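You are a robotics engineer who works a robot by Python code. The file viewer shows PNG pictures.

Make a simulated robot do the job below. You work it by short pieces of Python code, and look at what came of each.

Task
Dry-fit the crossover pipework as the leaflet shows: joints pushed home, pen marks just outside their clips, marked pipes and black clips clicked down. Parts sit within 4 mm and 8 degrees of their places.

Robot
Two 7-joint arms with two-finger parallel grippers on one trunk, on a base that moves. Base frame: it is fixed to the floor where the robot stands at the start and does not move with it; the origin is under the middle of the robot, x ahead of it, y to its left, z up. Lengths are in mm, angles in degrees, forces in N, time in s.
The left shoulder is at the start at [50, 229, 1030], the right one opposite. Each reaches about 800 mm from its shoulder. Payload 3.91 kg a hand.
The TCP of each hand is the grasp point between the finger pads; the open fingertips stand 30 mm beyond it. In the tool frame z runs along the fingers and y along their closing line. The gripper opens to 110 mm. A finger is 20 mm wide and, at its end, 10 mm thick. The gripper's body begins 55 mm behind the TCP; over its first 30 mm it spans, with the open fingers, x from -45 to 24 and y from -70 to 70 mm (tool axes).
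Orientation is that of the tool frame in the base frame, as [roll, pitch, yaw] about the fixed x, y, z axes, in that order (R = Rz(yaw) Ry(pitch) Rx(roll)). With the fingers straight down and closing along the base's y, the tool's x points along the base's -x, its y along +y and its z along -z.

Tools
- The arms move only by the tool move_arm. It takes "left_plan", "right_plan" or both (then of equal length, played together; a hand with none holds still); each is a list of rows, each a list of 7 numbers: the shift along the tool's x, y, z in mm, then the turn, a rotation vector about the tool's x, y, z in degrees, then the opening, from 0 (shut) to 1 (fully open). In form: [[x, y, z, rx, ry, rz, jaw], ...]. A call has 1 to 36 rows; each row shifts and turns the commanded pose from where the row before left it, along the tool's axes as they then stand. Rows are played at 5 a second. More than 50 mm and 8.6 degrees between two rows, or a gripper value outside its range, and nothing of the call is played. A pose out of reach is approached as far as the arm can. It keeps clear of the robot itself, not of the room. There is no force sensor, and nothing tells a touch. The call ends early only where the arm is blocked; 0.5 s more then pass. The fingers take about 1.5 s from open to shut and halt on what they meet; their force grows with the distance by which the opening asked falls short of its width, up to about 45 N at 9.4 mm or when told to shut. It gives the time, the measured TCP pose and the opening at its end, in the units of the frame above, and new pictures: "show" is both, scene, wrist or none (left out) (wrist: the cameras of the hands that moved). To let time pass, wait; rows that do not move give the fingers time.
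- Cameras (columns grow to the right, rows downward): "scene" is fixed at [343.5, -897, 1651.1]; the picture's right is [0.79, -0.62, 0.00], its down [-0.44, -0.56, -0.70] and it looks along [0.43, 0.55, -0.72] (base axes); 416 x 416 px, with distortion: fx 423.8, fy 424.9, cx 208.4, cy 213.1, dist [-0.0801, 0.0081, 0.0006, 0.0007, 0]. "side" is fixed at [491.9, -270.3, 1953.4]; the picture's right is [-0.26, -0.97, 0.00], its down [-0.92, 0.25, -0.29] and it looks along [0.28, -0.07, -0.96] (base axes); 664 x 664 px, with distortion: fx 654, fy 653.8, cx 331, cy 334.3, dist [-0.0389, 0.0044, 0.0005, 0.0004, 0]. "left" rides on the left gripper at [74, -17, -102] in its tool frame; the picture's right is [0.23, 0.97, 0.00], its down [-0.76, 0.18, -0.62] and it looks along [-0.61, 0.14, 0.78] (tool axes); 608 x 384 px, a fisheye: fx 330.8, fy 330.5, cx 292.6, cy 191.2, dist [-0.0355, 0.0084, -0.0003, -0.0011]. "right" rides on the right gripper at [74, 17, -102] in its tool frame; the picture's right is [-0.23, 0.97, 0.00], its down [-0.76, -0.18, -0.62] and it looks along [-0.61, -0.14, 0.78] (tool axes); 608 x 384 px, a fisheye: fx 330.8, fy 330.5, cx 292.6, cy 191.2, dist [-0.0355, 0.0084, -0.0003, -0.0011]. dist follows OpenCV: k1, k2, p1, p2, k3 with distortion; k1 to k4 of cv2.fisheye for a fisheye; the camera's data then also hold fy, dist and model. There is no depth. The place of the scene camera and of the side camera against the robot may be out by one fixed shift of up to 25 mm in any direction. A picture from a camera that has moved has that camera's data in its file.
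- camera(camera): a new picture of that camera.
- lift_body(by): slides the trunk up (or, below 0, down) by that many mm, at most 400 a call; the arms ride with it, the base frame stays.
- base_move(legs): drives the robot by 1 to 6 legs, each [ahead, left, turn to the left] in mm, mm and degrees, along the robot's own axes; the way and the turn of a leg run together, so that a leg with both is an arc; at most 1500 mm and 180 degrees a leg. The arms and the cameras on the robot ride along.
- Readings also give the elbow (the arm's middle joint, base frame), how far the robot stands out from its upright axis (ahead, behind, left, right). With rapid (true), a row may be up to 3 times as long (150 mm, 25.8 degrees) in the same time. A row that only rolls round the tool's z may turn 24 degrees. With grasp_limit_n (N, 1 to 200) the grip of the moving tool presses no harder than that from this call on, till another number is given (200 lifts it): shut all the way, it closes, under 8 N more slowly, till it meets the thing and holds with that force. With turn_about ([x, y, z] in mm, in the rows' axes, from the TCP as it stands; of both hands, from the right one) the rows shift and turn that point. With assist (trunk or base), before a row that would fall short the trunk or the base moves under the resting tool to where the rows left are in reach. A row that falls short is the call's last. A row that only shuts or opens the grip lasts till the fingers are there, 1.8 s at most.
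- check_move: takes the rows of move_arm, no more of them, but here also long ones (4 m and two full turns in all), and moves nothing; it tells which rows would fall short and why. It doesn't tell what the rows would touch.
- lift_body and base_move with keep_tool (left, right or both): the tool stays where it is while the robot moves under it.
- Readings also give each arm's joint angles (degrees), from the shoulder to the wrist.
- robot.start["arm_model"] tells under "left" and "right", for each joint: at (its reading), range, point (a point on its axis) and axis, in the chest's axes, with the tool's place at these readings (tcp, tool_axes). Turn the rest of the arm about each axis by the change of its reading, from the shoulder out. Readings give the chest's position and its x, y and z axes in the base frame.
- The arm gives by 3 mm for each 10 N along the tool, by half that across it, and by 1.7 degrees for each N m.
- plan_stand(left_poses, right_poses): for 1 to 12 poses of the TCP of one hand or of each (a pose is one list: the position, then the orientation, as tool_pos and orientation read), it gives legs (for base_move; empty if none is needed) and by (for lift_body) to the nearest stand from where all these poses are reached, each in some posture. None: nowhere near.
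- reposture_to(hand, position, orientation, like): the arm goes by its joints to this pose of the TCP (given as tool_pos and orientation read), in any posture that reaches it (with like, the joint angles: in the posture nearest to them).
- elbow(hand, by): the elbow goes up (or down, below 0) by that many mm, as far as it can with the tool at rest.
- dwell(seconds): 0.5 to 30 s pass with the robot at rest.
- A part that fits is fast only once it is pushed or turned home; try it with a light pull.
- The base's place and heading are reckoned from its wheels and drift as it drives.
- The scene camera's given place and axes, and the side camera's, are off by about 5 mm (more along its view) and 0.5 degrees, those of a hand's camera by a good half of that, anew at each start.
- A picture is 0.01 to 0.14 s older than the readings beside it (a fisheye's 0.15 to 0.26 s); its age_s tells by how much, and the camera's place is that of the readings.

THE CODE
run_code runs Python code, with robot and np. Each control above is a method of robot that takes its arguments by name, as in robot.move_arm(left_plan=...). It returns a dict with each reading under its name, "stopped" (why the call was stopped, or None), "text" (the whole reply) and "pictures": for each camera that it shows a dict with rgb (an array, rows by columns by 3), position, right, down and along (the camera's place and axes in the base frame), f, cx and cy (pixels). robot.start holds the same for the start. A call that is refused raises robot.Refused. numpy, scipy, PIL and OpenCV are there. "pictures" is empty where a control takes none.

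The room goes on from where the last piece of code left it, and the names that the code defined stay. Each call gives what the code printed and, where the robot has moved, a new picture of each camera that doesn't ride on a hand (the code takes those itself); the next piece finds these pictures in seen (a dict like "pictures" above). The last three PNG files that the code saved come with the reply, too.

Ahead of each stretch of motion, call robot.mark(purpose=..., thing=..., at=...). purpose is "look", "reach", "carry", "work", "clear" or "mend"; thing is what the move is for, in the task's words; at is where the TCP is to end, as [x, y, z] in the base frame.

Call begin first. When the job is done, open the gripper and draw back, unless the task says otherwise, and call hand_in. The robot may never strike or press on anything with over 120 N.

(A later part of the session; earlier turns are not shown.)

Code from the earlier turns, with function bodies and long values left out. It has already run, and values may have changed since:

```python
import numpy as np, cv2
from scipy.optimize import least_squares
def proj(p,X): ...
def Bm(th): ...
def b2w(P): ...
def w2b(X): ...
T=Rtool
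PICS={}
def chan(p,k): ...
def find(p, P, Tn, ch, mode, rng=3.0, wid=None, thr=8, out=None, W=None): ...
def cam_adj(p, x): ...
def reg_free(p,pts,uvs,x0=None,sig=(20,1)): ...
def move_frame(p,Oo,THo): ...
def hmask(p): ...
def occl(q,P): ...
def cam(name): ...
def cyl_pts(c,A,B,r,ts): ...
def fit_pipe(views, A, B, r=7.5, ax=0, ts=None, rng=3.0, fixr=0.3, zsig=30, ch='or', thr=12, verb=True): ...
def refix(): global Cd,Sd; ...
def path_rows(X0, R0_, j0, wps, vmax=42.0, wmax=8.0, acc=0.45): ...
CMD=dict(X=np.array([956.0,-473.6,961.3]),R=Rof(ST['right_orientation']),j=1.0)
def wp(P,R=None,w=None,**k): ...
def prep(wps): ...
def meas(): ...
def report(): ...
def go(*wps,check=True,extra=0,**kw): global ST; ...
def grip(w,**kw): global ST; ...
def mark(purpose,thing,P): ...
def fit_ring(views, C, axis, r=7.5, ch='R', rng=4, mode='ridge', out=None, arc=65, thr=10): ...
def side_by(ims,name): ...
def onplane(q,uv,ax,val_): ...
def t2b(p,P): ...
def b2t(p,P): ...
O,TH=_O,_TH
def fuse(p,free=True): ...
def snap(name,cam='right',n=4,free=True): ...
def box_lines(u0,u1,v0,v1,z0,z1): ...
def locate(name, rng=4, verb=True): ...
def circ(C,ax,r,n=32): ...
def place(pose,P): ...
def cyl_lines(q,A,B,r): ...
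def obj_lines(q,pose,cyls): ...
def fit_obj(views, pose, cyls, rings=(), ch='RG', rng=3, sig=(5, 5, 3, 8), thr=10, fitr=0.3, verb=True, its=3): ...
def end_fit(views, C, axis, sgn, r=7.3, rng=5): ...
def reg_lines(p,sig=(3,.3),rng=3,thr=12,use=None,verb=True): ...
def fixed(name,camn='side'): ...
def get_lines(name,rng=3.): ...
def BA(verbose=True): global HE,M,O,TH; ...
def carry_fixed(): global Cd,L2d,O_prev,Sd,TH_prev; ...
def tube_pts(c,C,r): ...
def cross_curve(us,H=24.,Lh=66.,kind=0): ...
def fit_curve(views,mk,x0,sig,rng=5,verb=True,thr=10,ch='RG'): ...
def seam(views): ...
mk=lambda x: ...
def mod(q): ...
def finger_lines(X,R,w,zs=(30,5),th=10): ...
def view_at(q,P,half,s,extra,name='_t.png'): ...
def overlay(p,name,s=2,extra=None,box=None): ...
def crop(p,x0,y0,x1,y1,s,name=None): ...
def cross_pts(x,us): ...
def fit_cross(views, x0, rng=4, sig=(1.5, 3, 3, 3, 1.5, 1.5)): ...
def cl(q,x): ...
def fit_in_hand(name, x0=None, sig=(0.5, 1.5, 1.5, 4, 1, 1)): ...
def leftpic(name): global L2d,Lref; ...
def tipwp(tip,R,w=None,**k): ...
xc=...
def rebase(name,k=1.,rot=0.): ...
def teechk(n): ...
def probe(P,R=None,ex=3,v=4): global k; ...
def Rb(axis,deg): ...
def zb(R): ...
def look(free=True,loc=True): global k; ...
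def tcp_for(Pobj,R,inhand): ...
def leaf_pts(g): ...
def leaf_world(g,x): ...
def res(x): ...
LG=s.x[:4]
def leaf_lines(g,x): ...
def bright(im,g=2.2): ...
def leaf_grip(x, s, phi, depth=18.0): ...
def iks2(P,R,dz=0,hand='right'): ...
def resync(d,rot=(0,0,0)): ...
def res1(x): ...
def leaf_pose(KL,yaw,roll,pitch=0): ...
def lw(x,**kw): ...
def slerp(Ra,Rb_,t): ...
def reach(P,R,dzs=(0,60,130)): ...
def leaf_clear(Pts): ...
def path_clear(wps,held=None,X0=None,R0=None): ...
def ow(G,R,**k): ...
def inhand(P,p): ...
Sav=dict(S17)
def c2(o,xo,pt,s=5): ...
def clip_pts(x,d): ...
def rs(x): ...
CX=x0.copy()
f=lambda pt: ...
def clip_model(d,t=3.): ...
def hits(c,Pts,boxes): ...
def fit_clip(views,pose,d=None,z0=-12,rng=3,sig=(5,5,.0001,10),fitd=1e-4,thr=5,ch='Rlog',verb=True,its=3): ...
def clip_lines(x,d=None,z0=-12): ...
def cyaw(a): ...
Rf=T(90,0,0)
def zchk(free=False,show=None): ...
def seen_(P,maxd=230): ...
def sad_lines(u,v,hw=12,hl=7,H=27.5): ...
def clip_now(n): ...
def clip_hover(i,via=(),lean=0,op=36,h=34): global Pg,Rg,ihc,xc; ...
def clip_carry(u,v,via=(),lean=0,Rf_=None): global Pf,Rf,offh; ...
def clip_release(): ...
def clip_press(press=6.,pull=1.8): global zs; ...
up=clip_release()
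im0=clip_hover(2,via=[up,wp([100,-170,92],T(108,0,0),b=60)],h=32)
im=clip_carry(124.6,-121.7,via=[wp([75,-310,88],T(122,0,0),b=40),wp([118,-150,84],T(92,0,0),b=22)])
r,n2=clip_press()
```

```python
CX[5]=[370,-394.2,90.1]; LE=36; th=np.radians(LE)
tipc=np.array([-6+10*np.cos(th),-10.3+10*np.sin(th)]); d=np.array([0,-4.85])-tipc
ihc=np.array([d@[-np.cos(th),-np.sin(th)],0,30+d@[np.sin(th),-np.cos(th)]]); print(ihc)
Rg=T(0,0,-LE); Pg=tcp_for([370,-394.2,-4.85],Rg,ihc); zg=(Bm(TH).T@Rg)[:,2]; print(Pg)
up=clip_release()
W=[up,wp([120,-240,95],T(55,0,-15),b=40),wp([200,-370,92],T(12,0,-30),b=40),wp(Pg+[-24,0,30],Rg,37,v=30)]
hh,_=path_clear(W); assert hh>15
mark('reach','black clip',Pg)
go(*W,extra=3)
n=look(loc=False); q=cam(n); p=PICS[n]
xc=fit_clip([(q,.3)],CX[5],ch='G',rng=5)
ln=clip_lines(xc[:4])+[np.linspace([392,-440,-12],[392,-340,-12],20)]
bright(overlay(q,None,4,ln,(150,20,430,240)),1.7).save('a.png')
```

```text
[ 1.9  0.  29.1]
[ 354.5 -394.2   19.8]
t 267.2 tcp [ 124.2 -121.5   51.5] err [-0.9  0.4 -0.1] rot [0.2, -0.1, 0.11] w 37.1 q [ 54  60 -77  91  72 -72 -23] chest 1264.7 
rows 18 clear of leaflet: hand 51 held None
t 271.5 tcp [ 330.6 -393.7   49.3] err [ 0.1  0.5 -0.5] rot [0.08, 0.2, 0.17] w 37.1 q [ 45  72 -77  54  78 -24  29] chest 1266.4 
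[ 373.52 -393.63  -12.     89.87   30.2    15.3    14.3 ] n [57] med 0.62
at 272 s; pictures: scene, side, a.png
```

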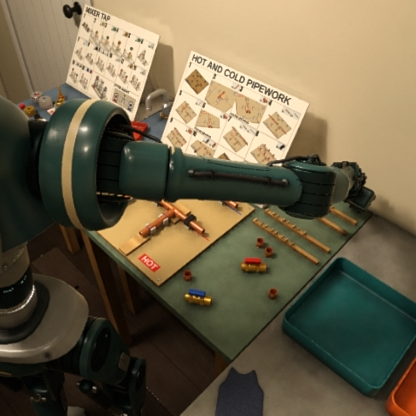

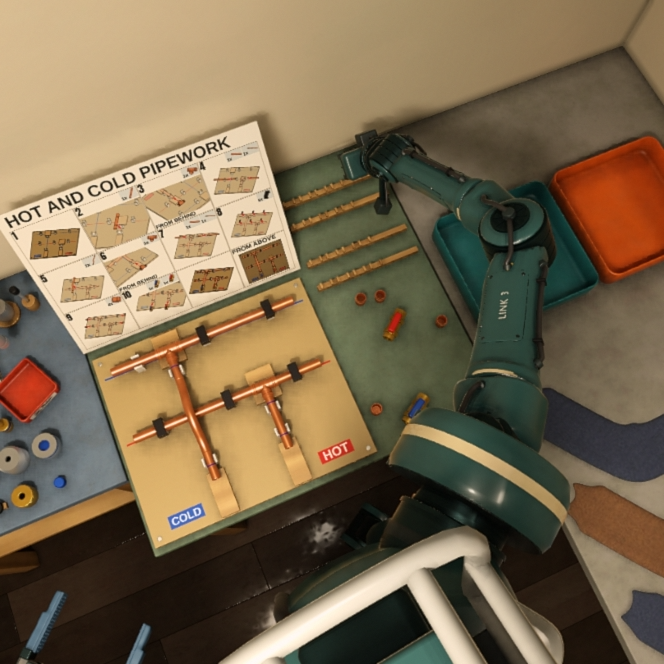

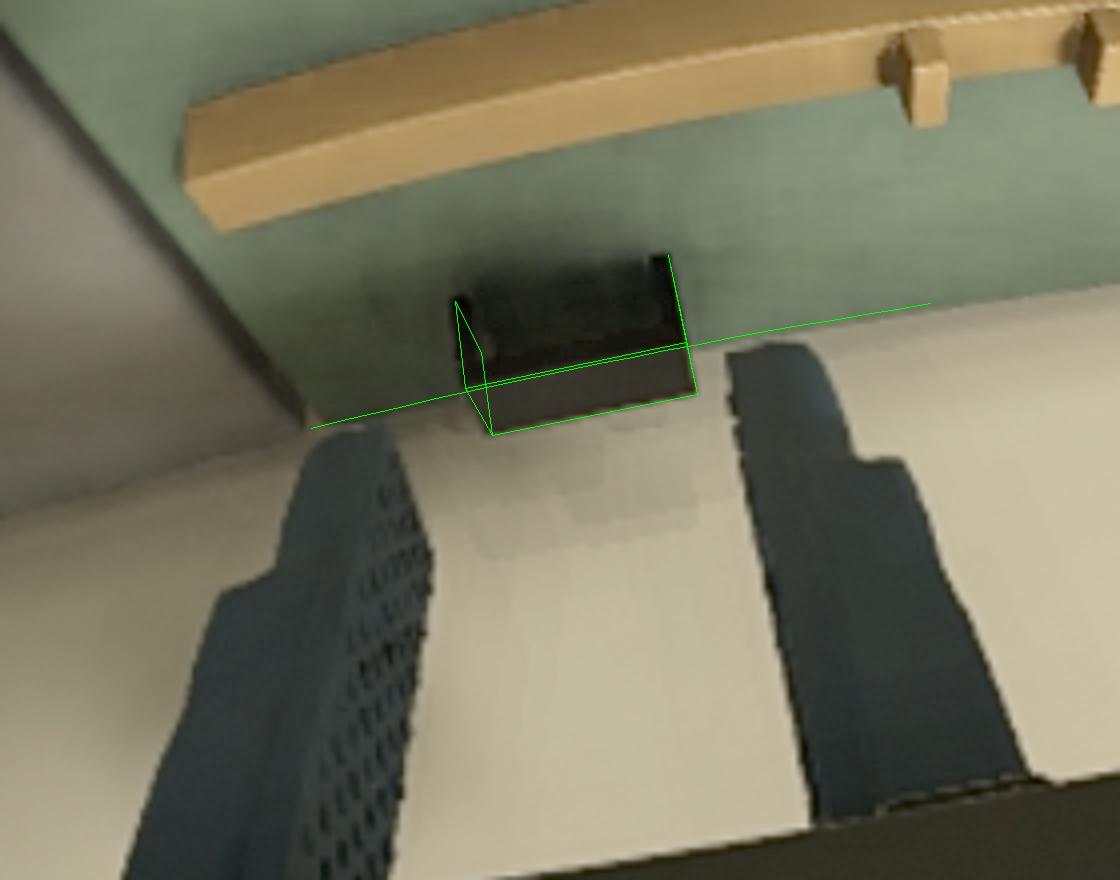

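```python
xz=fit_clip([(q,.3)],CX[5],ch='G',rng=5,sig=(5,5,1.0,10))
Pg=tcp_for([min(xz[0],372.8),xz[1],-4.85+.3],Rg,ihc); print(Pg)
Rf=T(90,0,-LE); Pf=tcp_for([124.8,122.8,16.5+7.15],Rf,ihc)
W=[wp(Pg+[-20,0,40],Rg,v=25,b=14),wp([190,-350,95],T(15,0,-LE),b=50),wp([105,-170,100],T(72,0,-LE),b=60),wp([118,60,92],Rf,b=30),wp(Pf+[0,0,19],Rf,v=36)]
hh,_=path_clear(W,None,Pg,Rg); assert hh>15
go(wp(Pg,Rg,v=12),extra=1); grip(0)
mark('carry','black clip',Pf)
go(*W,extra=3)
n=look(); p=PICS[n]; q=cam(n); cz=w2b(p['Xt']+p['Rt']@ihc)
x=fit_clip([(dict(q,mask=np.ones_like(p['mask'])),.3)],[cz[0],cz[1],0],z0=cz[2]-7.15,ch='G',rng=5,sig=(5,5,1.5,10)); print(cz)
L34=leftpic('L34'); S34=fixed('S34')
ln=clip_lines(x[:4])+sad_lines(124.6,122.6)
side_by([bright(overlay(q,None,4,ln,(170,0,390,200)),1.7),view_at(L34,[124,122,30],32,12,ln)],'a.png')
```

```text
[ 368.85 -393.51   -9.55   89.56   30.2    15.3    14.3 ] n [59] med 0.3
[ 353.3 -393.5   20.1]
rows 21 clear of leaflet: hand 45 held None
t 272.7 tcp [ 352.5 -391.7   20.1] err [-0.8  1.8 -0. ] rot [-0.0, 0.2, 0.21] w 37.1 q [ 44  61 -72  36  92 -24   8] chest 1266.4 
t 273.2 tcp [ 352.5 -391.9   20.1] err [-0.8  1.6 -0. ] rot [0.08, 0.1, 0.27] w 30.1 q [ 44  61 -72  36  92 -24   8] chest 1266.4 
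t 278.1 tcp [124.2 107.1  66.7] err [-0.6 -0.2 -0.6] rot [0.0, -0.16, -0.01] w 30.1 q [ 55  38 -72  74  82 -45 -29] chest 1264.4 
true tcp [125.6 107.   67. ] - cmd [ 0.8 -0.2 -0.3] rot [-0.11, -0.22, -0.01] n 47 med 0.07
[125.87 123.71  35.91  -1.39  30.2   15.3   14.3 ] n [45] med 0.72
[125.7 122.5  42.3]
reg [0.14, -0.19, 0.05, -0.02, -0.02, -0.01] 144 0.273
at 278 s; pictures: scene, side, a.png
```

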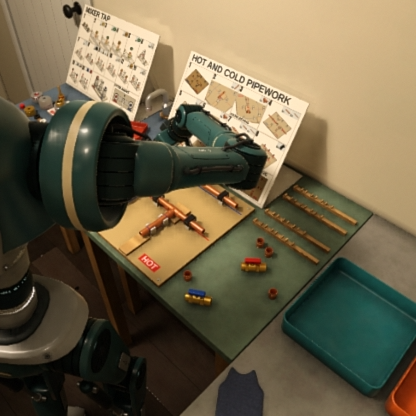

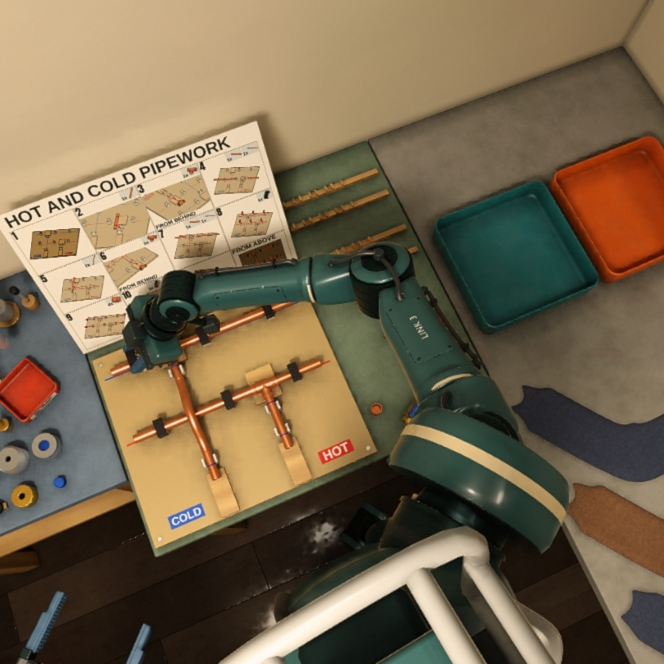

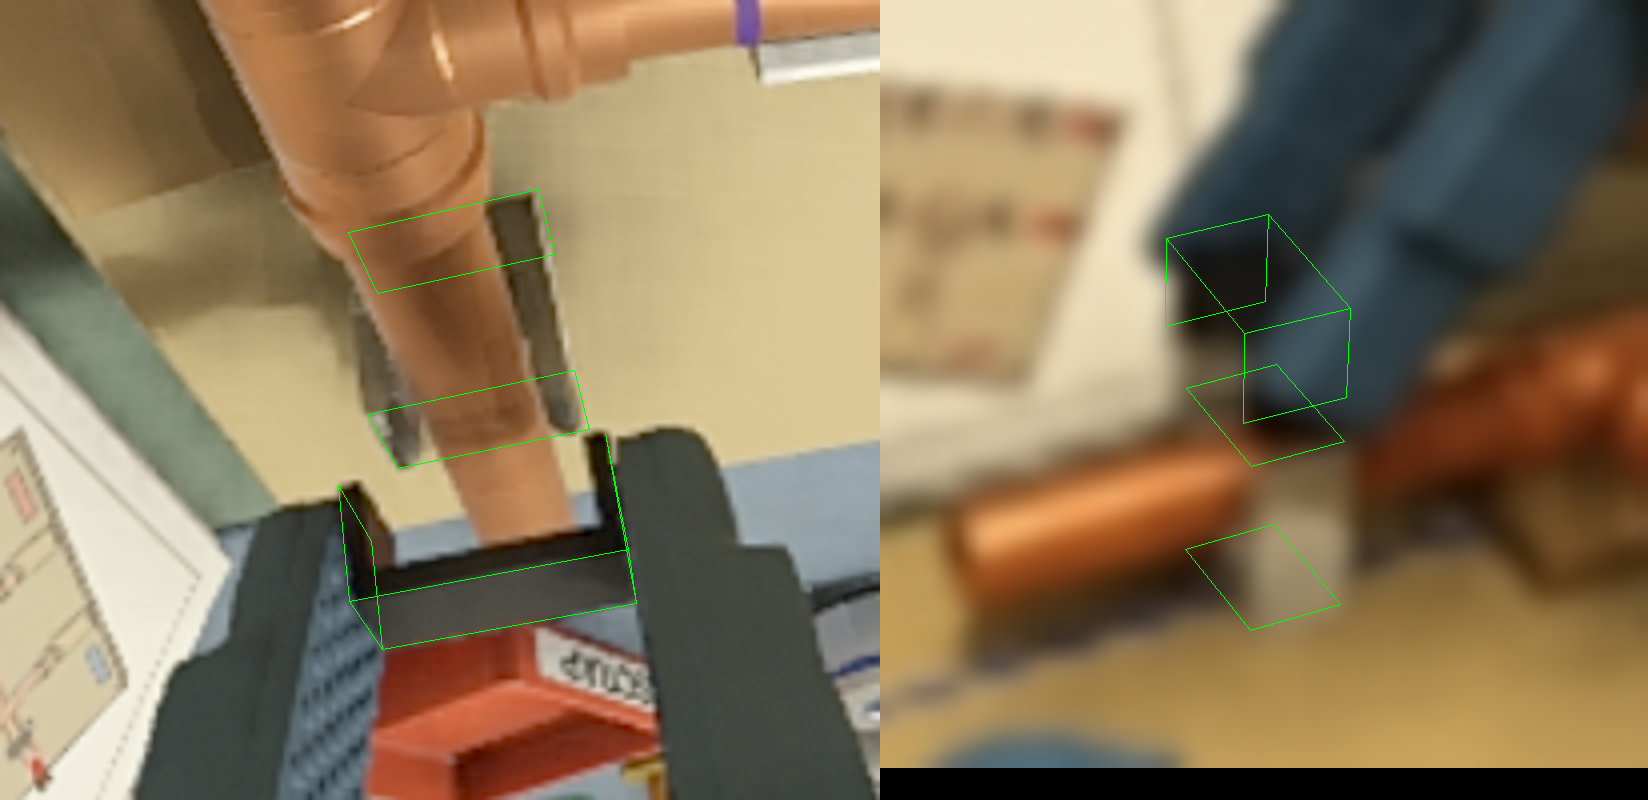

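```python
offh=(p['Xt']-CMD['X'])@Bm(TH); Pf=Pf+[-.8,-1.1,-.6]
mark('work','black clip, clicked down',Pf)
go(wp(Pf+[0,0,13],Rf,v=7),wp(Pf+[0,0,3],Rf,v=6),wp(Pf+[0,.7,-5],Rf,v=4),extra=2)
n1,t1=zchk(); r1=meas()
p=PICS[n1]; q=cam(n1); cz=w2b(p['Xt']+p['Rt']@ihc); x=fit_clip([(dict(q,mask=np.ones_like(p['mask'])),.3)],[cz[0],cz[1]+1,0],z0=cz[2]-6.4,ch='G',rng=4,sig=(5,5,1.5,10))
bright(overlay(q,None,4,clip_lines(x[:4])+sad_lines(124.6,122.6),(170,0,390,200)),1.7).save('a.png')
if x[2]<17.3:
    go(wp([(Pf[0]+t1[0]-offh[0])/2,t1[1]-offh[1]-.5,t1[2]-offh[2]*.5+1.6],Rf,v=5),extra=2)
    n2,t2=zchk(); print('seat',t1.round(2),'pull',t2.round(2))
```

```text
t 279.7 tcp [125.8 106.1  47.3] err [ 1.8 -0.7  4.6] rot [0.3, -0.16, -0.01] w 30.1 q [ 53  37 -72  72  82 -43 -32] chest 1264.8 
true tcp [125.7 105.7  48.1] - cmd [ 1.7 -1.1  5.4] rot [0.4, -0.17, 0.38] n 22 med 0.08
[125.79 122.92  17.19   0.11  30.2   15.3   14.3 ] n [57] med 0.74
t 280.6 tcp [125.9 106.2  47.4] err [ 1.4  0.8 -2.5] rot [-0.1, -0.08, -0.05] w 30.1 q [ 53  37 -72  72  82 -44 -31] chest 1263.5 
true tcp [125.  104.7  48.5] - cmd [ 0.5 -0.8 -1.4] rot [0.13, -0.21, -0.11] n 31 med 0.09
seat [125.7 105.7  48.1] pull [125.  104.7  48.5]
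at 281 s; pictures: scene, side, a.png
```

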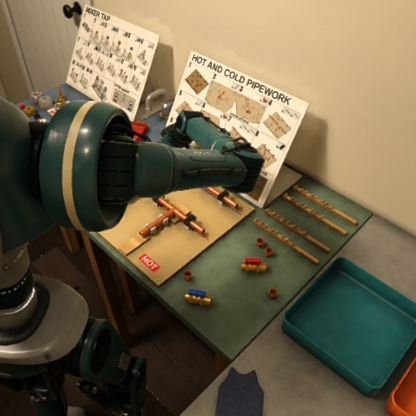

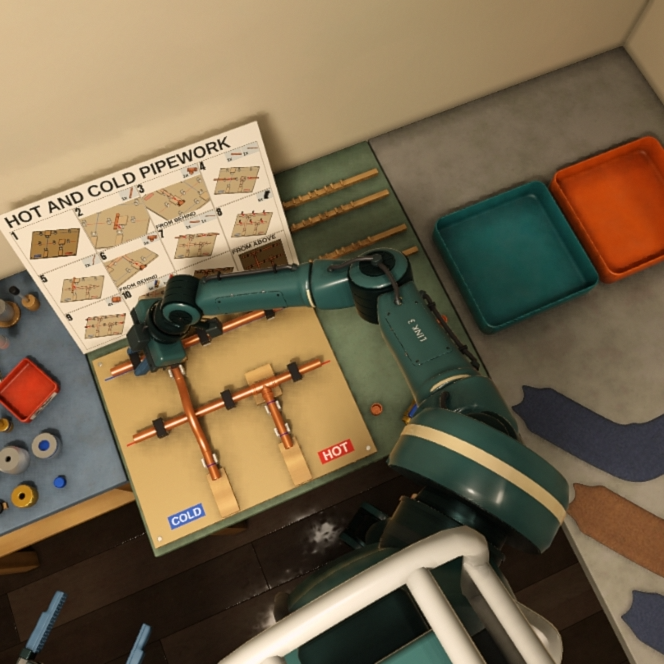

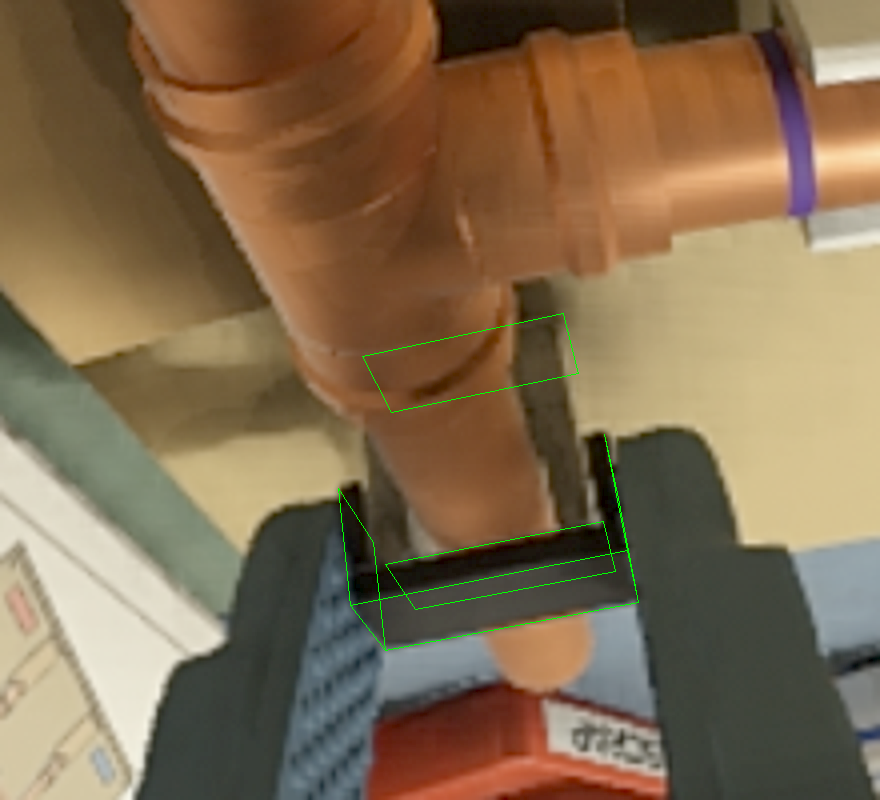

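```python
mark('clear','black clip',w2b(CMD['X'])+[0,0,30]); grip(37)
names=[nm for nm in PICS if nm[0]=='R' and nm[1:].isdigit() and 'X' in PICS[nm] and int(nm[1:])>=70]
CP=np.array([[83,-286],[75,-320],[-12,-401],[-111,-227]],float)
for c in CP: print(seen_([c[0],c[1],-3],220))
print(seen_([15,-321,0],220)); print(seen_([-138,-290,0],240))
```

```text
t 281.2 tcp [124.8 106.1  51.1] err [0.4 0.7 1.2] rot [-0.1, -0.08, -0.05] w 36.7 q [ 53  37 -72  72  82 -44 -31] chest 1263.6 
[('R70', 169, [-0.0, -273.0, 144.0]), ('R71', 169, [-0.0, -273.0, 144.0])]
[('R70', 172, [-0.0, -273.0, 144.0]), ('R71', 171, [-0.0, -273.0, 144.0]), ('R72', 170, [63.0, -223.0, 136.0]), ('R77', 178, [41.0, -224.0, 143.0])]
[('R105', 172, [-72.0, -434.0, 155.0])]
[('R101', 172, [-89.0, -292.0, 155.0])]
[('R87', 191, [-53.0, -236.0, 158.0]), ('R96', 192, [-72.0, -252.0, 157.0]), ('R101', 189, [-89.0, -292.0, 155.0]), ('R105', 211, [-72.0, -434.0, 155.0]), ('R109', 217, [93.0, -452.0, 154.0])]
[]
at 281 s; pictures: scene, side
```

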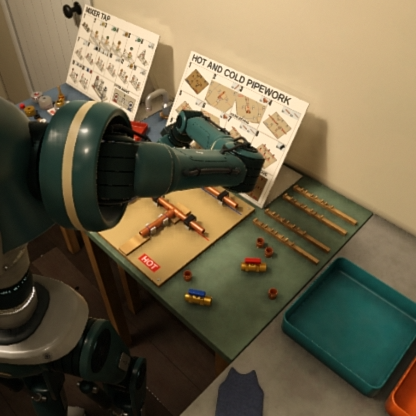

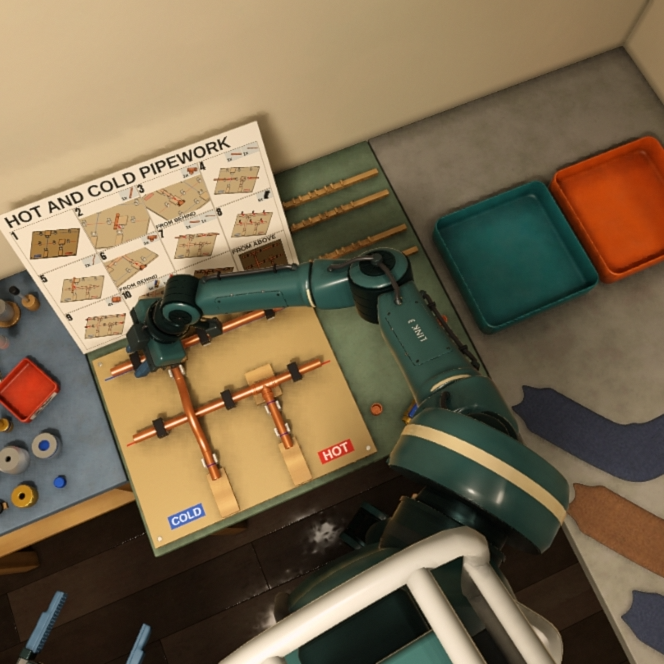

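```python
def ring(C,ax,r,n=40):
    ax=np.array(ax,float); e1=np.cross(ax,[.3,.5,.8]); e1/=np.linalg.norm(e1); e2=np.cross(ax,e1); a=np.linspace(0,2*np.pi,n); return np.array(C,float)+r*(np.outer(np.cos(a),e1)+np.outer(np.sin(a),e2))
def cap_lines(c,H=19,r=8.9): return [ring([c[0],c[1],-12],[0,0,1],r),ring([c[0],c[1],-12+H],[0,0,1],r)]
ims=[view_at(cam(nm),[c[0],c[1],-3],36,6,cap_lines(c)) for nm,c in (('R70',CP[0]),('R70',CP[1]),('R105',CP[2]),('R101',CP[3]))]
side_by(ims,'a.png')
# hand outline from side views
def hand_lines(X,R):
    ls=[]
    for z in (30,0,-55,-85,-115,-145): ls.append(w2b(X+np.array([[x,0,z] for x in np.linspace(-80,100,10)])@R.T))
    for x in (-75,-45,-24,0,24,74): ls.append(w2b(X+np.array([[x,0,z] for z in np.linspace(-160,30,10)])@R.T))
    return ls
L35=leftpic('L35'); S35=fixed('S35'); C35=fixed('C35','scene')
p=PICS['R109']
side_by([bright(view_at(L35,[124,60,110],95,5,hand_lines(CMD['X'],CMD['R'])),1.6),bright(view_at(L35,[124,60,110],95,5,[]),1.6)],'b.png')
```

```text
reg [-0.02, -0.21, 0.12, -0.01, -0.0, -0.01] 145 0.312
at 281 s; pictures: a.png, b.png
```

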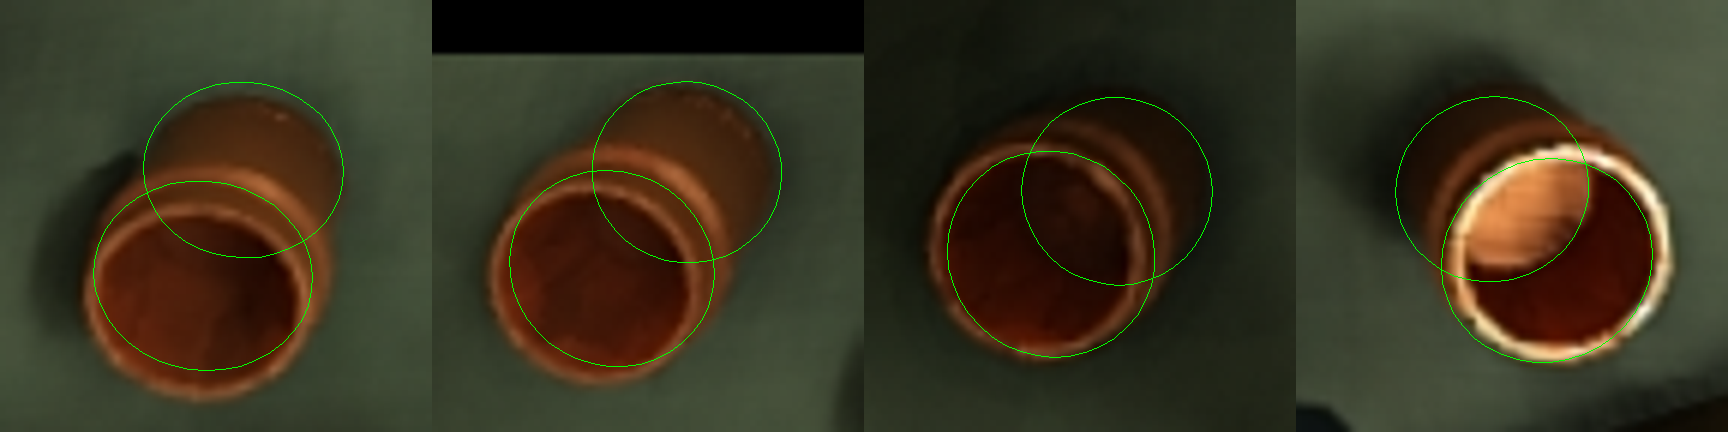

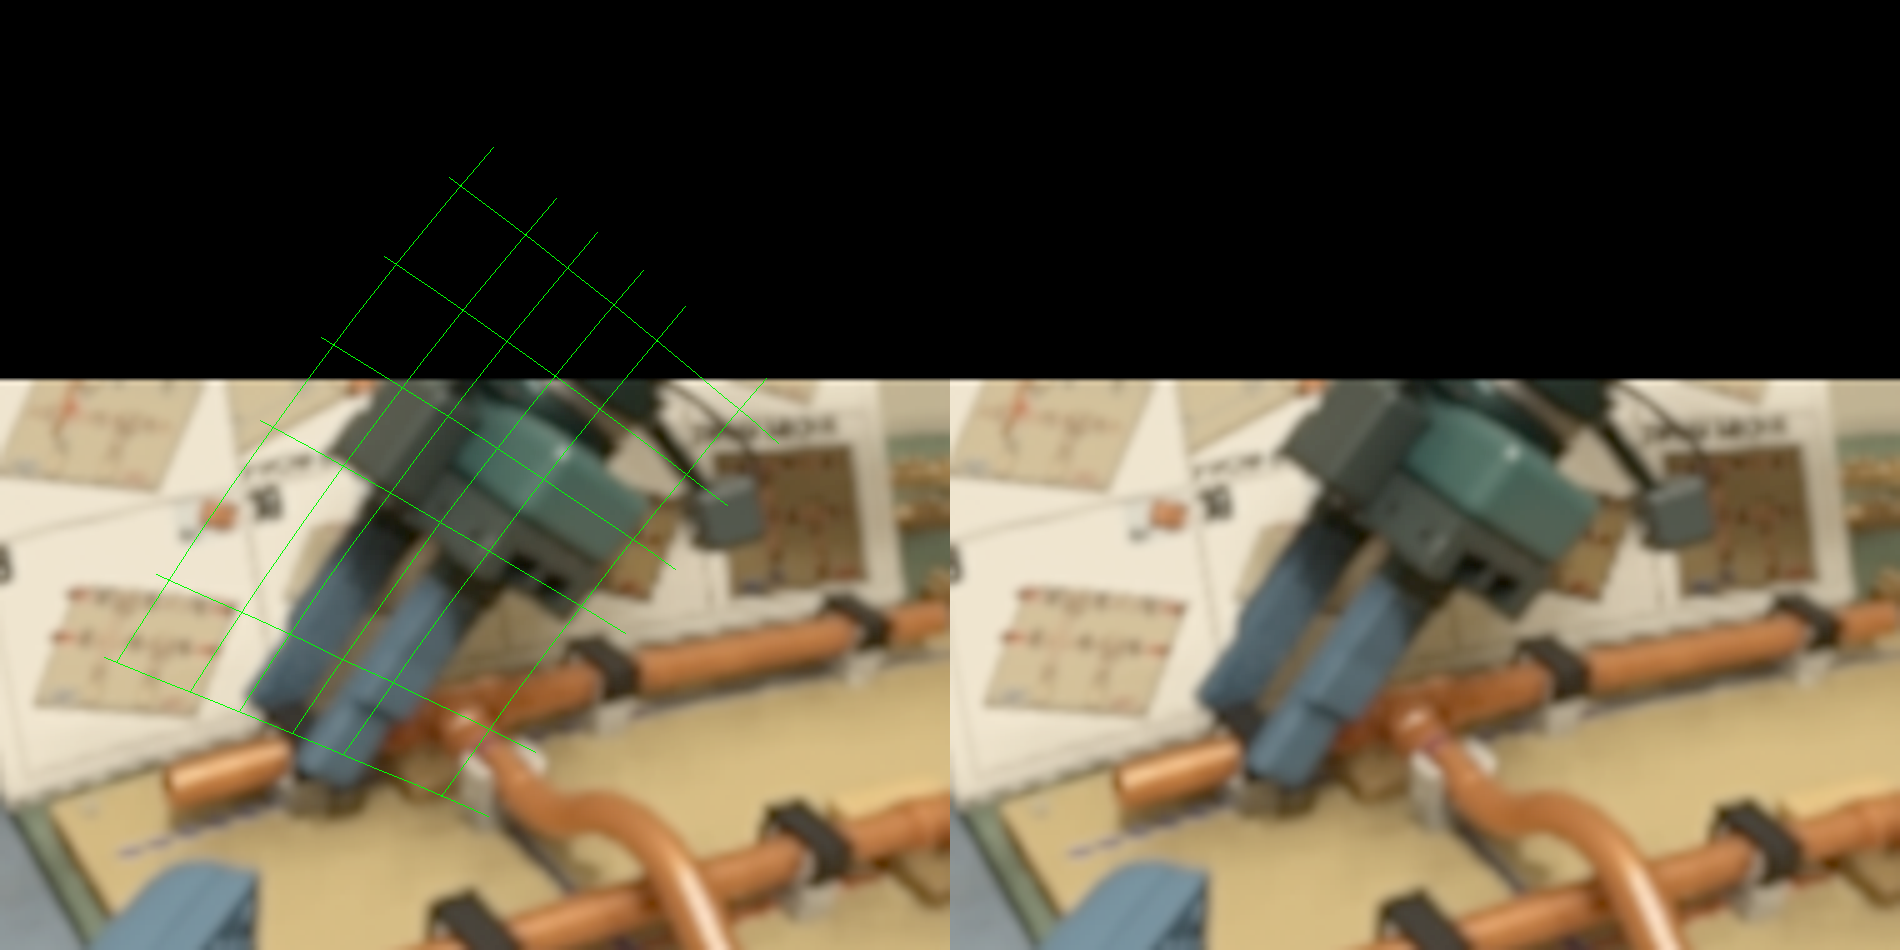

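```python
def fit_cap(views,C,ax=(0,0,1),H=21.5,r=8.9,sig=(5,5,1e-4),sH=1e-4,sr=1e-4,sax=1e-4,rng=3,thr=7,ch='RG',verb=True,its=3):
    # C: centre of the closed end; ax: toward the mouth. Outline: far half of the nearer rim, near half of the other, and the sides
    ax0=np.array(ax,float); e1=np.cross(ax0,[.3,.5,.8]); e1/=np.linalg.norm(e1); e2=np.cross(ax0,e1)
    x=np.r_[C,H,r,0,0].astype(float); x0=x.copy()
    def model(q,x):
        a=ax0+np.radians(x[5])*e1+np.radians(x[6])*e2; a/=np.linalg.norm(a); c=w2b(q['position']); P=[];N=[];Tn=[]
        for s_,h,rr in ((1,x[3],x[4]),(-1,0.6,x[4]-.1)):
            Cw=x[:3]+a*h; d=c-Cw; s=np.sign(d@a*s_); d=d-a*(d@a); d/=np.linalg.norm(d); e=np.cross(a,d); an=np.radians(np.linspace(-62,62,13))
            rad=-s*np.outer(np.cos(an),d)+np.outer(np.sin(an),e); P.append(Cw+rr*rad); N.append(np.tile(a*s_,(13,1))+.3*rad*(s>0)); Tn.append(s*np.outer(np.sin(an),d)+np.outer(np.cos(an),e))
        a_,b_,t_=cyl_pts(c,x[:3]+2*a,x[:3]+11*a,x[4],np.linspace(0,1,5)); P.append(a_);N.append(b_);Tn.append(t_)
        return b2w(np.concatenate(P)),np.concatenate(N)@Bm(TH).T,np.concatenate(Tn)@Bm(TH).T,a
    for it in range(its):
        ob=[]
        for q,sg in views:
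            P,N,Tn,a=model(q,x); ob.append(find(q,P,Tn,ch,'edge',rng if it==0 else min(rng,2),thr=thr,out=N))
        f=lambda x: np.r_[np.concatenate([((proj(q,model(q,x)[0][i])-uv)*n).sum(1)/sg for (q,sg),(i,uv,n) in zip(views,ob) if len(i)]),(x-x0)/np.r_[sig,sH,sr,sax,sax]]
        s=least_squares(f,x,loss='soft_l1'); x=s.x
    a=model(views[0][0],x)[3]
    if verb:
        with np.printoptions(precision=2): print(x[:5],'ax',a.round(3).tolist(),'n',[len(o[0]) for o in ob],'med',round(float(np.median(np.abs(s.fun))),2))
    return x[:3],a,x[3],x[4]
R_=[]
for nm,c in (('R70',CP[0]),('R70',CP[1]),('R77',CP[1]),('R105',CP[2]),('R101',CP[3])): R_.append(fit_cap([(cam(nm),.3)],[c[0],c[1],-12],sH=3,sr=1,rng=5))
for i,c in enumerate(CP): fit_cap([(Sav,.3),(C35,.5)],[c[0],c[1],-12],rng=2)
c,a,H,r=R_[-1]; ims=[view_at(cam('R101'),c+[0,0,10],30,9,[ring(c+[0,0,H],a,r),ring(c+[0,0,zf],a,7.8)]) for zf in (1.5,4.5,7.5)]
side_by(ims,'a.png')
# leaflet's cap picture
best=[]
for nm in names:
    qq=cam(nm); al=LG[2]
    X=b2w(np.array([186.9+np.sin(al)*62,120,-10+np.cos(al)*62])); uv=proj(qq,X)[0]
    if 20<uv[0]<590 and 15<uv[1]<370 and PICS[nm]['mask'][int(uv[1]),int(uv[0])]: best.append((round(np.linalg.norm(X-qq['position'])),nm))
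print(sorted(best)[:5])
```

```text
[  84.12 -285.8   -12.     21.47    8.99] ax [0.0, 0.0, 1.0] n [35] med 0.32
[  75.22 -320.66  -12.     21.39    8.97] ax [0.0, 0.0, 1.0] n [35] med 0.22
[  74.82 -321.66  -12.     21.66    8.94] ax [0.0, 0.0, 1.0] n [25] med 0.19
[ -11.56 -401.97  -12.     20.5     9.28] ax [-0.0, 0.0, 1.0] n [33] med 0.36
[-112.04 -227.82  -12.     20.16    9.3 ] ax [0.0, 0.0, 1.0] n [36] med 0.8
[  84.74 -286.49  -12.     21.5     8.9 ] ax [-0.0, 0.0, 1.0] n [36, 36] med 0.58
[  75.71 -321.38  -12.     21.5     8.9 ] ax [-0.0, 0.0, 1.0] n [36, 36] med 0.66
[ -11.85 -402.97  -12.     21.5     8.9 ] ax [-0.0, 0.0, 1.0] n [36, 36] med 0.75
[-111.3  -228.69  -12.     21.5     8.9 ] ax [-0.0, 0.0, 1.0] n [36, 36] med 0.72
[(136, 'R83'), (142, 'R84'), (143, 'R82'), (145, 'R85'), (176, 'R115')]
at 281 s; pictures: a.png
```

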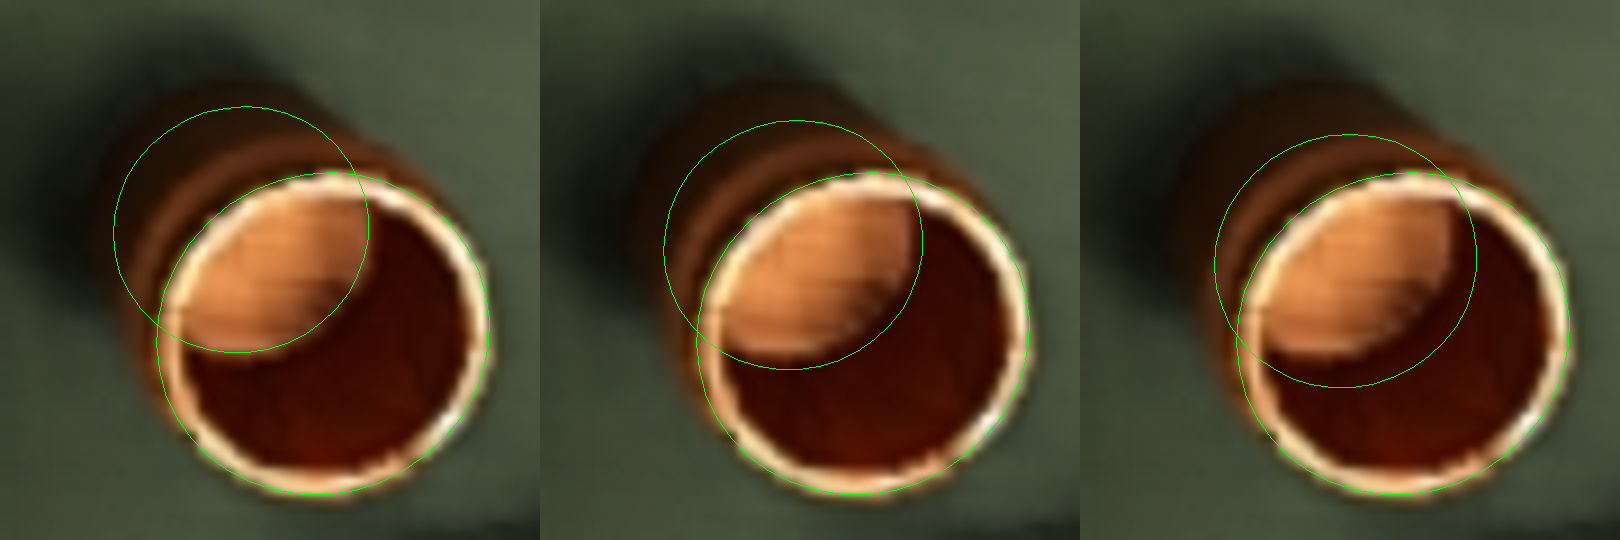

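```python
CP=np.array([[84.3,-286],[75.2,-321],[-11.7,-402.3],[-111.7,-228]],float)
def cap_ih(th,sgn,hg=8.):
    # sgn +1: picked leaning to the camera side (case A), -1: to the other side
    a=np.array([-sgn*np.sin(np.radians(th)),0,-np.cos(np.radians(th))]); return np.array([10.*sgn,0,30])+hg*a,a
def fam(P,R,dz=0,label=''):
    sol=[a for a in iks2(P,R,dz) if a[2]>4]; o=[]
    for sg in (-1,1):
        ss=[a for a in sol if np.sign(a[0][5])==sg]
        if ss:
            b=min(ss,key=lambda a:np.abs(a[0]-[55,70,-78,100,70,-60,0])[:3].sum()); o.append((len(ss),b[0].round().astype(int).tolist()))
        else: o.append(None)
    print(label,np.round(P),o)
for dz in (0,-80):
  print('dz',dz)
  for th in (45,50):
    ihA,aA=cap_ih(th,1); ihB,aB=cap_ih(th,-1)
    for u in (0,124.8):
        R=T(90,0,90-th); fam(tcp_for([u,-172,19.9],R,ihA),R,dz,'R%d'%th)
  ihA,aA=cap_ih(45,1); ihB,aB=cap_ih(45,-1)
  for u in (0,124.8):
        R=T(90,0,-45); fam(tcp_for([u,184,19.9],R,ihB),R,dz,'L')
  for i,c in enumerate(CP):
    for yaw in (0,30,60,90): R=T(yaw,0,-45); fam(tcp_for([c[0],c[1],-1],R,ihA),R,dz,'A%d y%d'%(i,yaw))
    for yaw in (90,125,150,180): R=T(yaw,0,45); fam(tcp_for([c[0],c[1],-1],R,ihB),R,dz,'B%d y%d'%(i,yaw))
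```

```text
dz 0
R45 [   0. -152.   34.] [(8, [61, 42, -101, 94, 69, -108, 6]), None]
R45 [ 125. -152.   34.] [(18, [55, 37, -81, 68, 52, -110, -22]), (19, [55, 37, -81, 68, -128, 110, 158])]
R50 [   0. -153.   36.] [(10, [56, 45, -93, 98, 64, -108, 5]), (1, [7, -19, 14, 98, 119, 111, 98])]
R50 [ 125. -153.   36.] [(19, [54, 41, -79, 72, 54, -107, -21]), (20, [54, 41, -79, 72, -126, 107, 159])]
L [ -0. 164.  34.] [(31, [48, 34, -79, 87, 55, -30, 0]), (23, [60, 34, -97, 87, -127, 22, -166])]
L [125. 164.  34.] [(33, [56, 29, -78, 59, 99, -32, -45]), (33, [56, 29, -78, 59, -81, 32, 135])]
A0 y0 [  70. -286.   19.] [(34, [32, 83, -95, 118, -12, -60, 128]), None]
A0 y30 [  72. -293.   19.] [(48, [-31, 91, -36, 111, -44, -33, 135]), (26, [-31, 91, -36, 111, 136, 33, -45])]
A0 y60 [  77. -298.   19.] [(42, [40, 92, -104, 98, -126, -19, -166]), (45, [40, 92, -104, 98, 54, 19, 14])]
A0 y90 [  84. -300.   19.] [(27, [-33, 81, -14, 81, 157, -43, -118]), (36, [51, 87, -109, 81, -1, 41, 48])]
B0 y90 [  84. -272.   19.] [(22, [44, 57, -79, 88, 51, -105, -18]), (17, [44, 57, -79, 88, -129, 105, 162])]
B0 y125 [  76. -274.   19.] [(31, [38, 65, -83, 106, 28, -96, -33]), (21, [38, 65, -83, 106, -152, 96, 147])]
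B0 y150 [  72. -279.   19.] [(30, [34, 72, -87, 115, 10, -84, -44]), (11, [-23, 21, 6, 115, 159, 77, 73])]
B0 y180 [  70. -286.   19.] [(30, [32, 83, -95, 118, -12, -60, -52]), None]
A1 y0 [  61. -321.   19.] [(35, [32, 87, -100, 118, -18, -57, 134]), None]
A1 y30 [  63. -328.   19.] [(47, [52, 94, -122, 110, -54, -31, 143]), (32, [52, 94, -122, 110, 126, 31, -37])]
A1 y60 [  68. -333.   19.] [(38, [49, 94, -117, 96, -132, -25, -161]), (42, [49, 94, -117, 96, 48, 25, 19])]
A1 y90 [  75. -335.   19.] [(23, [-46, 71, 7, 79, 143, -51, -113]), (34, [46, 89, -107, 79, 2, 45, 43])]
B1 y90 [  75. -307.   19.] [(22, [42, 63, -80, 92, 51, -101, -17]), (20, [42, 63, -80, 92, -129, 101, 163])]
B1 y125 [  67. -309.   19.] [(31, [33, 70, -80, 109, 26, -93, -33]), (19, [33, 70, -80, 109, -154, 93, 147])]
B1 y150 [  63. -314.   19.] [(32, [37, 77, -95, 117, 8, -80, -40]), (9, [-27, 12, 17, 117, 159, 69, 62])]
B1 y180 [  61. -321.   19.] [(31, [32, 87, -100, 118, -18, -57, -46]), None]
A2 y0 [ -26. -402.   19.] [(23, [-4, 93, -86, 120, -40, -64, 155]), (13, [-4, 93, -86, 120, 140, 64, -25])]
A2 y30 [ -24. -409.   19.] [(32, [40, 99, -130, 110, -78, -46, 162]), (32, [40, 99, -130, 110, 102, 46, -18])]
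A2 y60 [ -19. -415.   19.] [(18, [112, 142, -143, 96, 124, -42, -96]), (29, [54, 102, -137, 96, 51, 39, 8])]
A2 y90 [ -12. -416.   19.] [(21, [16, 95, -97, 82, -158, -52, -162]), (31, [48, 96, -126, 82, 16, 51, 22])]
B2 y90 [ -12. -388.   19.] [(26, [42, 78, -96, 110, 49, -91, -5]), (21, [-4, 73, -42, 110, -140, 100, 166])]
B2 y125 [ -20. -391.   19.] [(30, [17, 82, -83, 122, 16, -88, -19]), (10, [-40, 18, 16, 122, 159, 85, 92])]
B2 y150 [ -24. -395.   19.] [(24, [27, 87, -105, 125, -8, -79, -24]), None]
B2 y180 [ -26. -402.   19.] [(20, [-4, 93, -86, 120, -40, -64, -25]), (16, [-4, 93, -86, 120, 140, 64, 155])]
A3 y0 [-126. -228.   19.] [(33, [1, 62, -87, 133, -33, -97, 127]), (31, [1, 62, -87, 133, 147, 97, -53])]
A3 y30 [-124. -235.   19.] [(15, [-7, 76, -84, 132, -50, -69, 119]), (15, [-7, 76, -84, 132, 130, 69, -61])]
A3 y60 [-119. -240.   19.] [(12, [46, 86, -136, 126, -70, -44, 124]), (12, [46, 86, -136, 126, 110, 44, -56])]
A3 y90 [-112. -242.   19.] [(19, [28, 92, -106, 119, -125, -18, 160]), (19, [28, 92, -106, 119, 55, 18, -20])]
B3 y90 [-112. -214.   19.] [(7, [50, 48, -103, 115, 63, -107, 24]), (7, [50, 48, -103, 115, -117, 107, -156])]
B3 y125 [-120. -216.   19.] [(11, [60, 39, -128, 124, 46, -108, 17]), (11, [60, 39, -128, 124, -134, 108, -163])]
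B3 y150 [-124. -221.   19.] [(19, [61, 35, -141, 129, 28, -111, 9]), (18, [-20, 42, -50, 129, 150, 110, 120])]
B3 y180 [-126. -228.   19.] [(33, [1, 62, -87, 133, -33, -97, -53]), (31, [1, 62, -87, 133, 147, 97, 127])]
dz -80
R45 [   0. -152.   34.] [(7, [76, 46, -108, 106, 80, -111, 10]), None]
R45 [ 125. -152.   34.] [(10, [75, 43, -101, 80, 71, -111, -15]), (10, [75, 43, -101, 80, -109, 111, 165])]
R50 [   0. -153.   36.] [(6, [78, 49, -108, 109, 79, -107, 10]), None]
R50 [ 125. -153.   36.] [(11, [72, 47, -94, 83, 68, -110, -16]), (11, [72, 47, -94, 83, -112, 110, 164])]
L [ -0. 164.  34.] [(31, [54, 38, -77, 98, 57, -40, 6]), (21, [64, 39, -89, 98, -123, 33, -167])]
L [125. 164.  34.] [(32, [62, 35, -78, 72, 91, -37, -30]), (32, [62, 35, -78, 72, -89, 37, 150])]
A0 y0 [  70. -286.   19.] [(39, [39, 95, -93, 131, -3, -60, 119]), None]
A0 y30 [  72. -293.   19.] [(65, [45, 104, -102, 124, -27, -26, 116]), (46, [45, 104, -102, 124, 153, 26, -64])]
A0 y60 [  77. -298.   19.] [(42, [32, 105, -89, 110, -144, -15, -146]), (69, [48, 105, -101, 110, 18, 13, 50])]
A0 y90 [  84. -300.   19.] [(32, [70, 100, -113, 93, 156, -44, -110]), (50, [48, 99, -95, 93, -17, 42, 65])]
B0 y90 [  84. -272.   19.] [(11, [63, 65, -93, 100, 61, -109, -14]), (8, [63, 65, -93, 100, -119, 109, 166])]
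B0 y125 [  76. -274.   19.] [(19, [51, 72, -88, 119, 35, -103, -35]), (19, [51, 72, -88, 119, -145, 103, 145])]
B0 y150 [  72. -279.   19.] [(27, [58, 81, -103, 128, 18, -88, -47]), (9, [82, 79, -129, 128, -160, 87, 137])]
B0 y180 [  70. -286.   19.] [(35, [39, 95, -93, 131, -3, -60, -61]), None]
A1 y0 [  61. -321.   19.] [(44, [55, 101, -112, 131, -8, -55, 120]), None]
A1 y30 [  63. -328.   19.] [(68, [47, 109, -107, 122, -41, -22, 128]), (61, [47, 109, -107, 122, 139, 22, -52])]
A1 y60 [  68. -333.   19.] [(37, [47, 108, -104, 108, -158, -19, -135]), (63, [47, 108, -104, 108, 22, 19, 45])]
A1 y90 [  75. -335.   19.] [(45, [78, 103, -120, 91, 155, -48, -113]), (67, [46, 101, -97, 91, -12, 46, 58])]
B1 y90 [  75. -307.   19.] [(13, [54, 71, -85, 104, 58, -109, -17]), (11, [54, 71, -85, 104, -122, 109, 163])]
B1 y125 [  67. -309.   19.] [(27, [48, 79, -88, 122, 33, -99, -35]), (19, [48, 79, -88, 122, -147, 99, 145])]
B1 y150 [  63. -314.   19.] [(34, [33, 88, -81, 130, 14, -84, -47]), (8, [-59, 112, 0, 130, -159, 77, 155])]
B1 y180 [  61. -321.   19.] [(41, [55, 101, -112, 131, -8, -55, -60]), None]
A2 y0 [ -26. -402.   19.] [(45, [48, 115, -126, 134, -38, -51, 139]), (36, [48, 115, -126, 134, 142, 51, -41])]
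A2 y30 [ -24. -409.   19.] [(30, [55, 123, -129, 122, -89, -24, 163]), (49, [55, 123, -129, 122, 91, 24, -17])]
A2 y60 [ -19. -415.   19.] [(21, [50, 119, -121, 108, -153, -33, -152]), (49, [50, 119, -121, 108, 27, 33, 28])]
A2 y90 [ -12. -416.   19.] [(28, [7, 109, -88, 94, -158, -54, -160]), (53, [49, 112, -113, 94, -3, 51, 38])]
B2 y90 [ -12. -388.   19.] [(25, [61, 88, -105, 123, 54, -99, -8]), (14, [-28, 82, -11, 123, -132, 106, 166])]
B2 y125 [ -20. -391.   19.] [(33, [62, 95, -119, 136, 21, -92, -25]), (12, [62, 95, -119, 136, -159, 92, 155])]
B2 y150 [ -24. -395.   19.] [(32, [46, 103, -116, 139, -5, -77, -35]), None]
B2 y180 [ -26. -402.   19.] [(50, [48, 115, -126, 134, -38, -51, -41]), (31, [48, 115, -126, 134, 142, 51, 139])]
A3 y0 [-126. -228.   19.] [None, None]
A3 y30 [-124. -235.   19.] [None, None]
A3 y60 [-119. -240.   19.] [None, None]
A3 y90 [-112. -242.   19.] [(39, [10, 108, -85, 132, -130, -18, 168]), (42, [51, 110, -118, 132, -5, 12, 39])]
B3 y90 [-112. -214.   19.] [(6, [67, 51, -110, 127, 76, -110, 31]), (6, [67, 51, -110, 127, -104, 110, -149])]
B3 y125 [-120. -216.   19.] [(7, [74, 39, -131, 138, 58, -111, 23]), (7, [74, 39, -131, 138, -122, 111, -157])]
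B3 y150 [-124. -221.   19.] [None, None]
B3 y180 [-126. -228.   19.] [None, None]
at 281 s; pictures: none, as the robot has not moved
```

```python
ims=[bright(view_at(cam(nm),[15,-321,5],75,4,[]),1.3) for nm in ('R87','R96','R101')]
side_by(ims,'a.png')
vs=[]
for nm,p in PICS.items():
    if p.get('cam')!='right' or 'X' not in p or not nm[1:].isdigit(): continue
    qq=cam(nm)
    for j,c in enumerate(([15,-321,5],[-138,-290,5])):
        X=b2w(c); uv=proj(qq,X)[0]; d=np.linalg.norm(X-qq['position'])
        if 50<uv[0]<560 and 40<uv[1]<340 and d<260 and p['mask'][int(uv[1]),int(uv[0])] and (X-qq['position'])@qq['along']>0: vs.append((round(d),j,nm))
print(sorted(vs))
side_by([bright(view_at(C35,[15,-321,5],22,14,[]),1.2),bright(view_at(C35,[-138,-290,5],22,14,[]),1.2),bright(view_at(S35,[15,-321,5],22,14,[]),1.2)],'b.png')
```

```text
[(187, 0, 'R87'), (188, 0, 'R96'), (207, 0, 'R105'), (213, 0, 'R109'), (226, 1, 'R46'), (252, 0, 'R46')]
at 281 s; pictures: a.png, b.png
```

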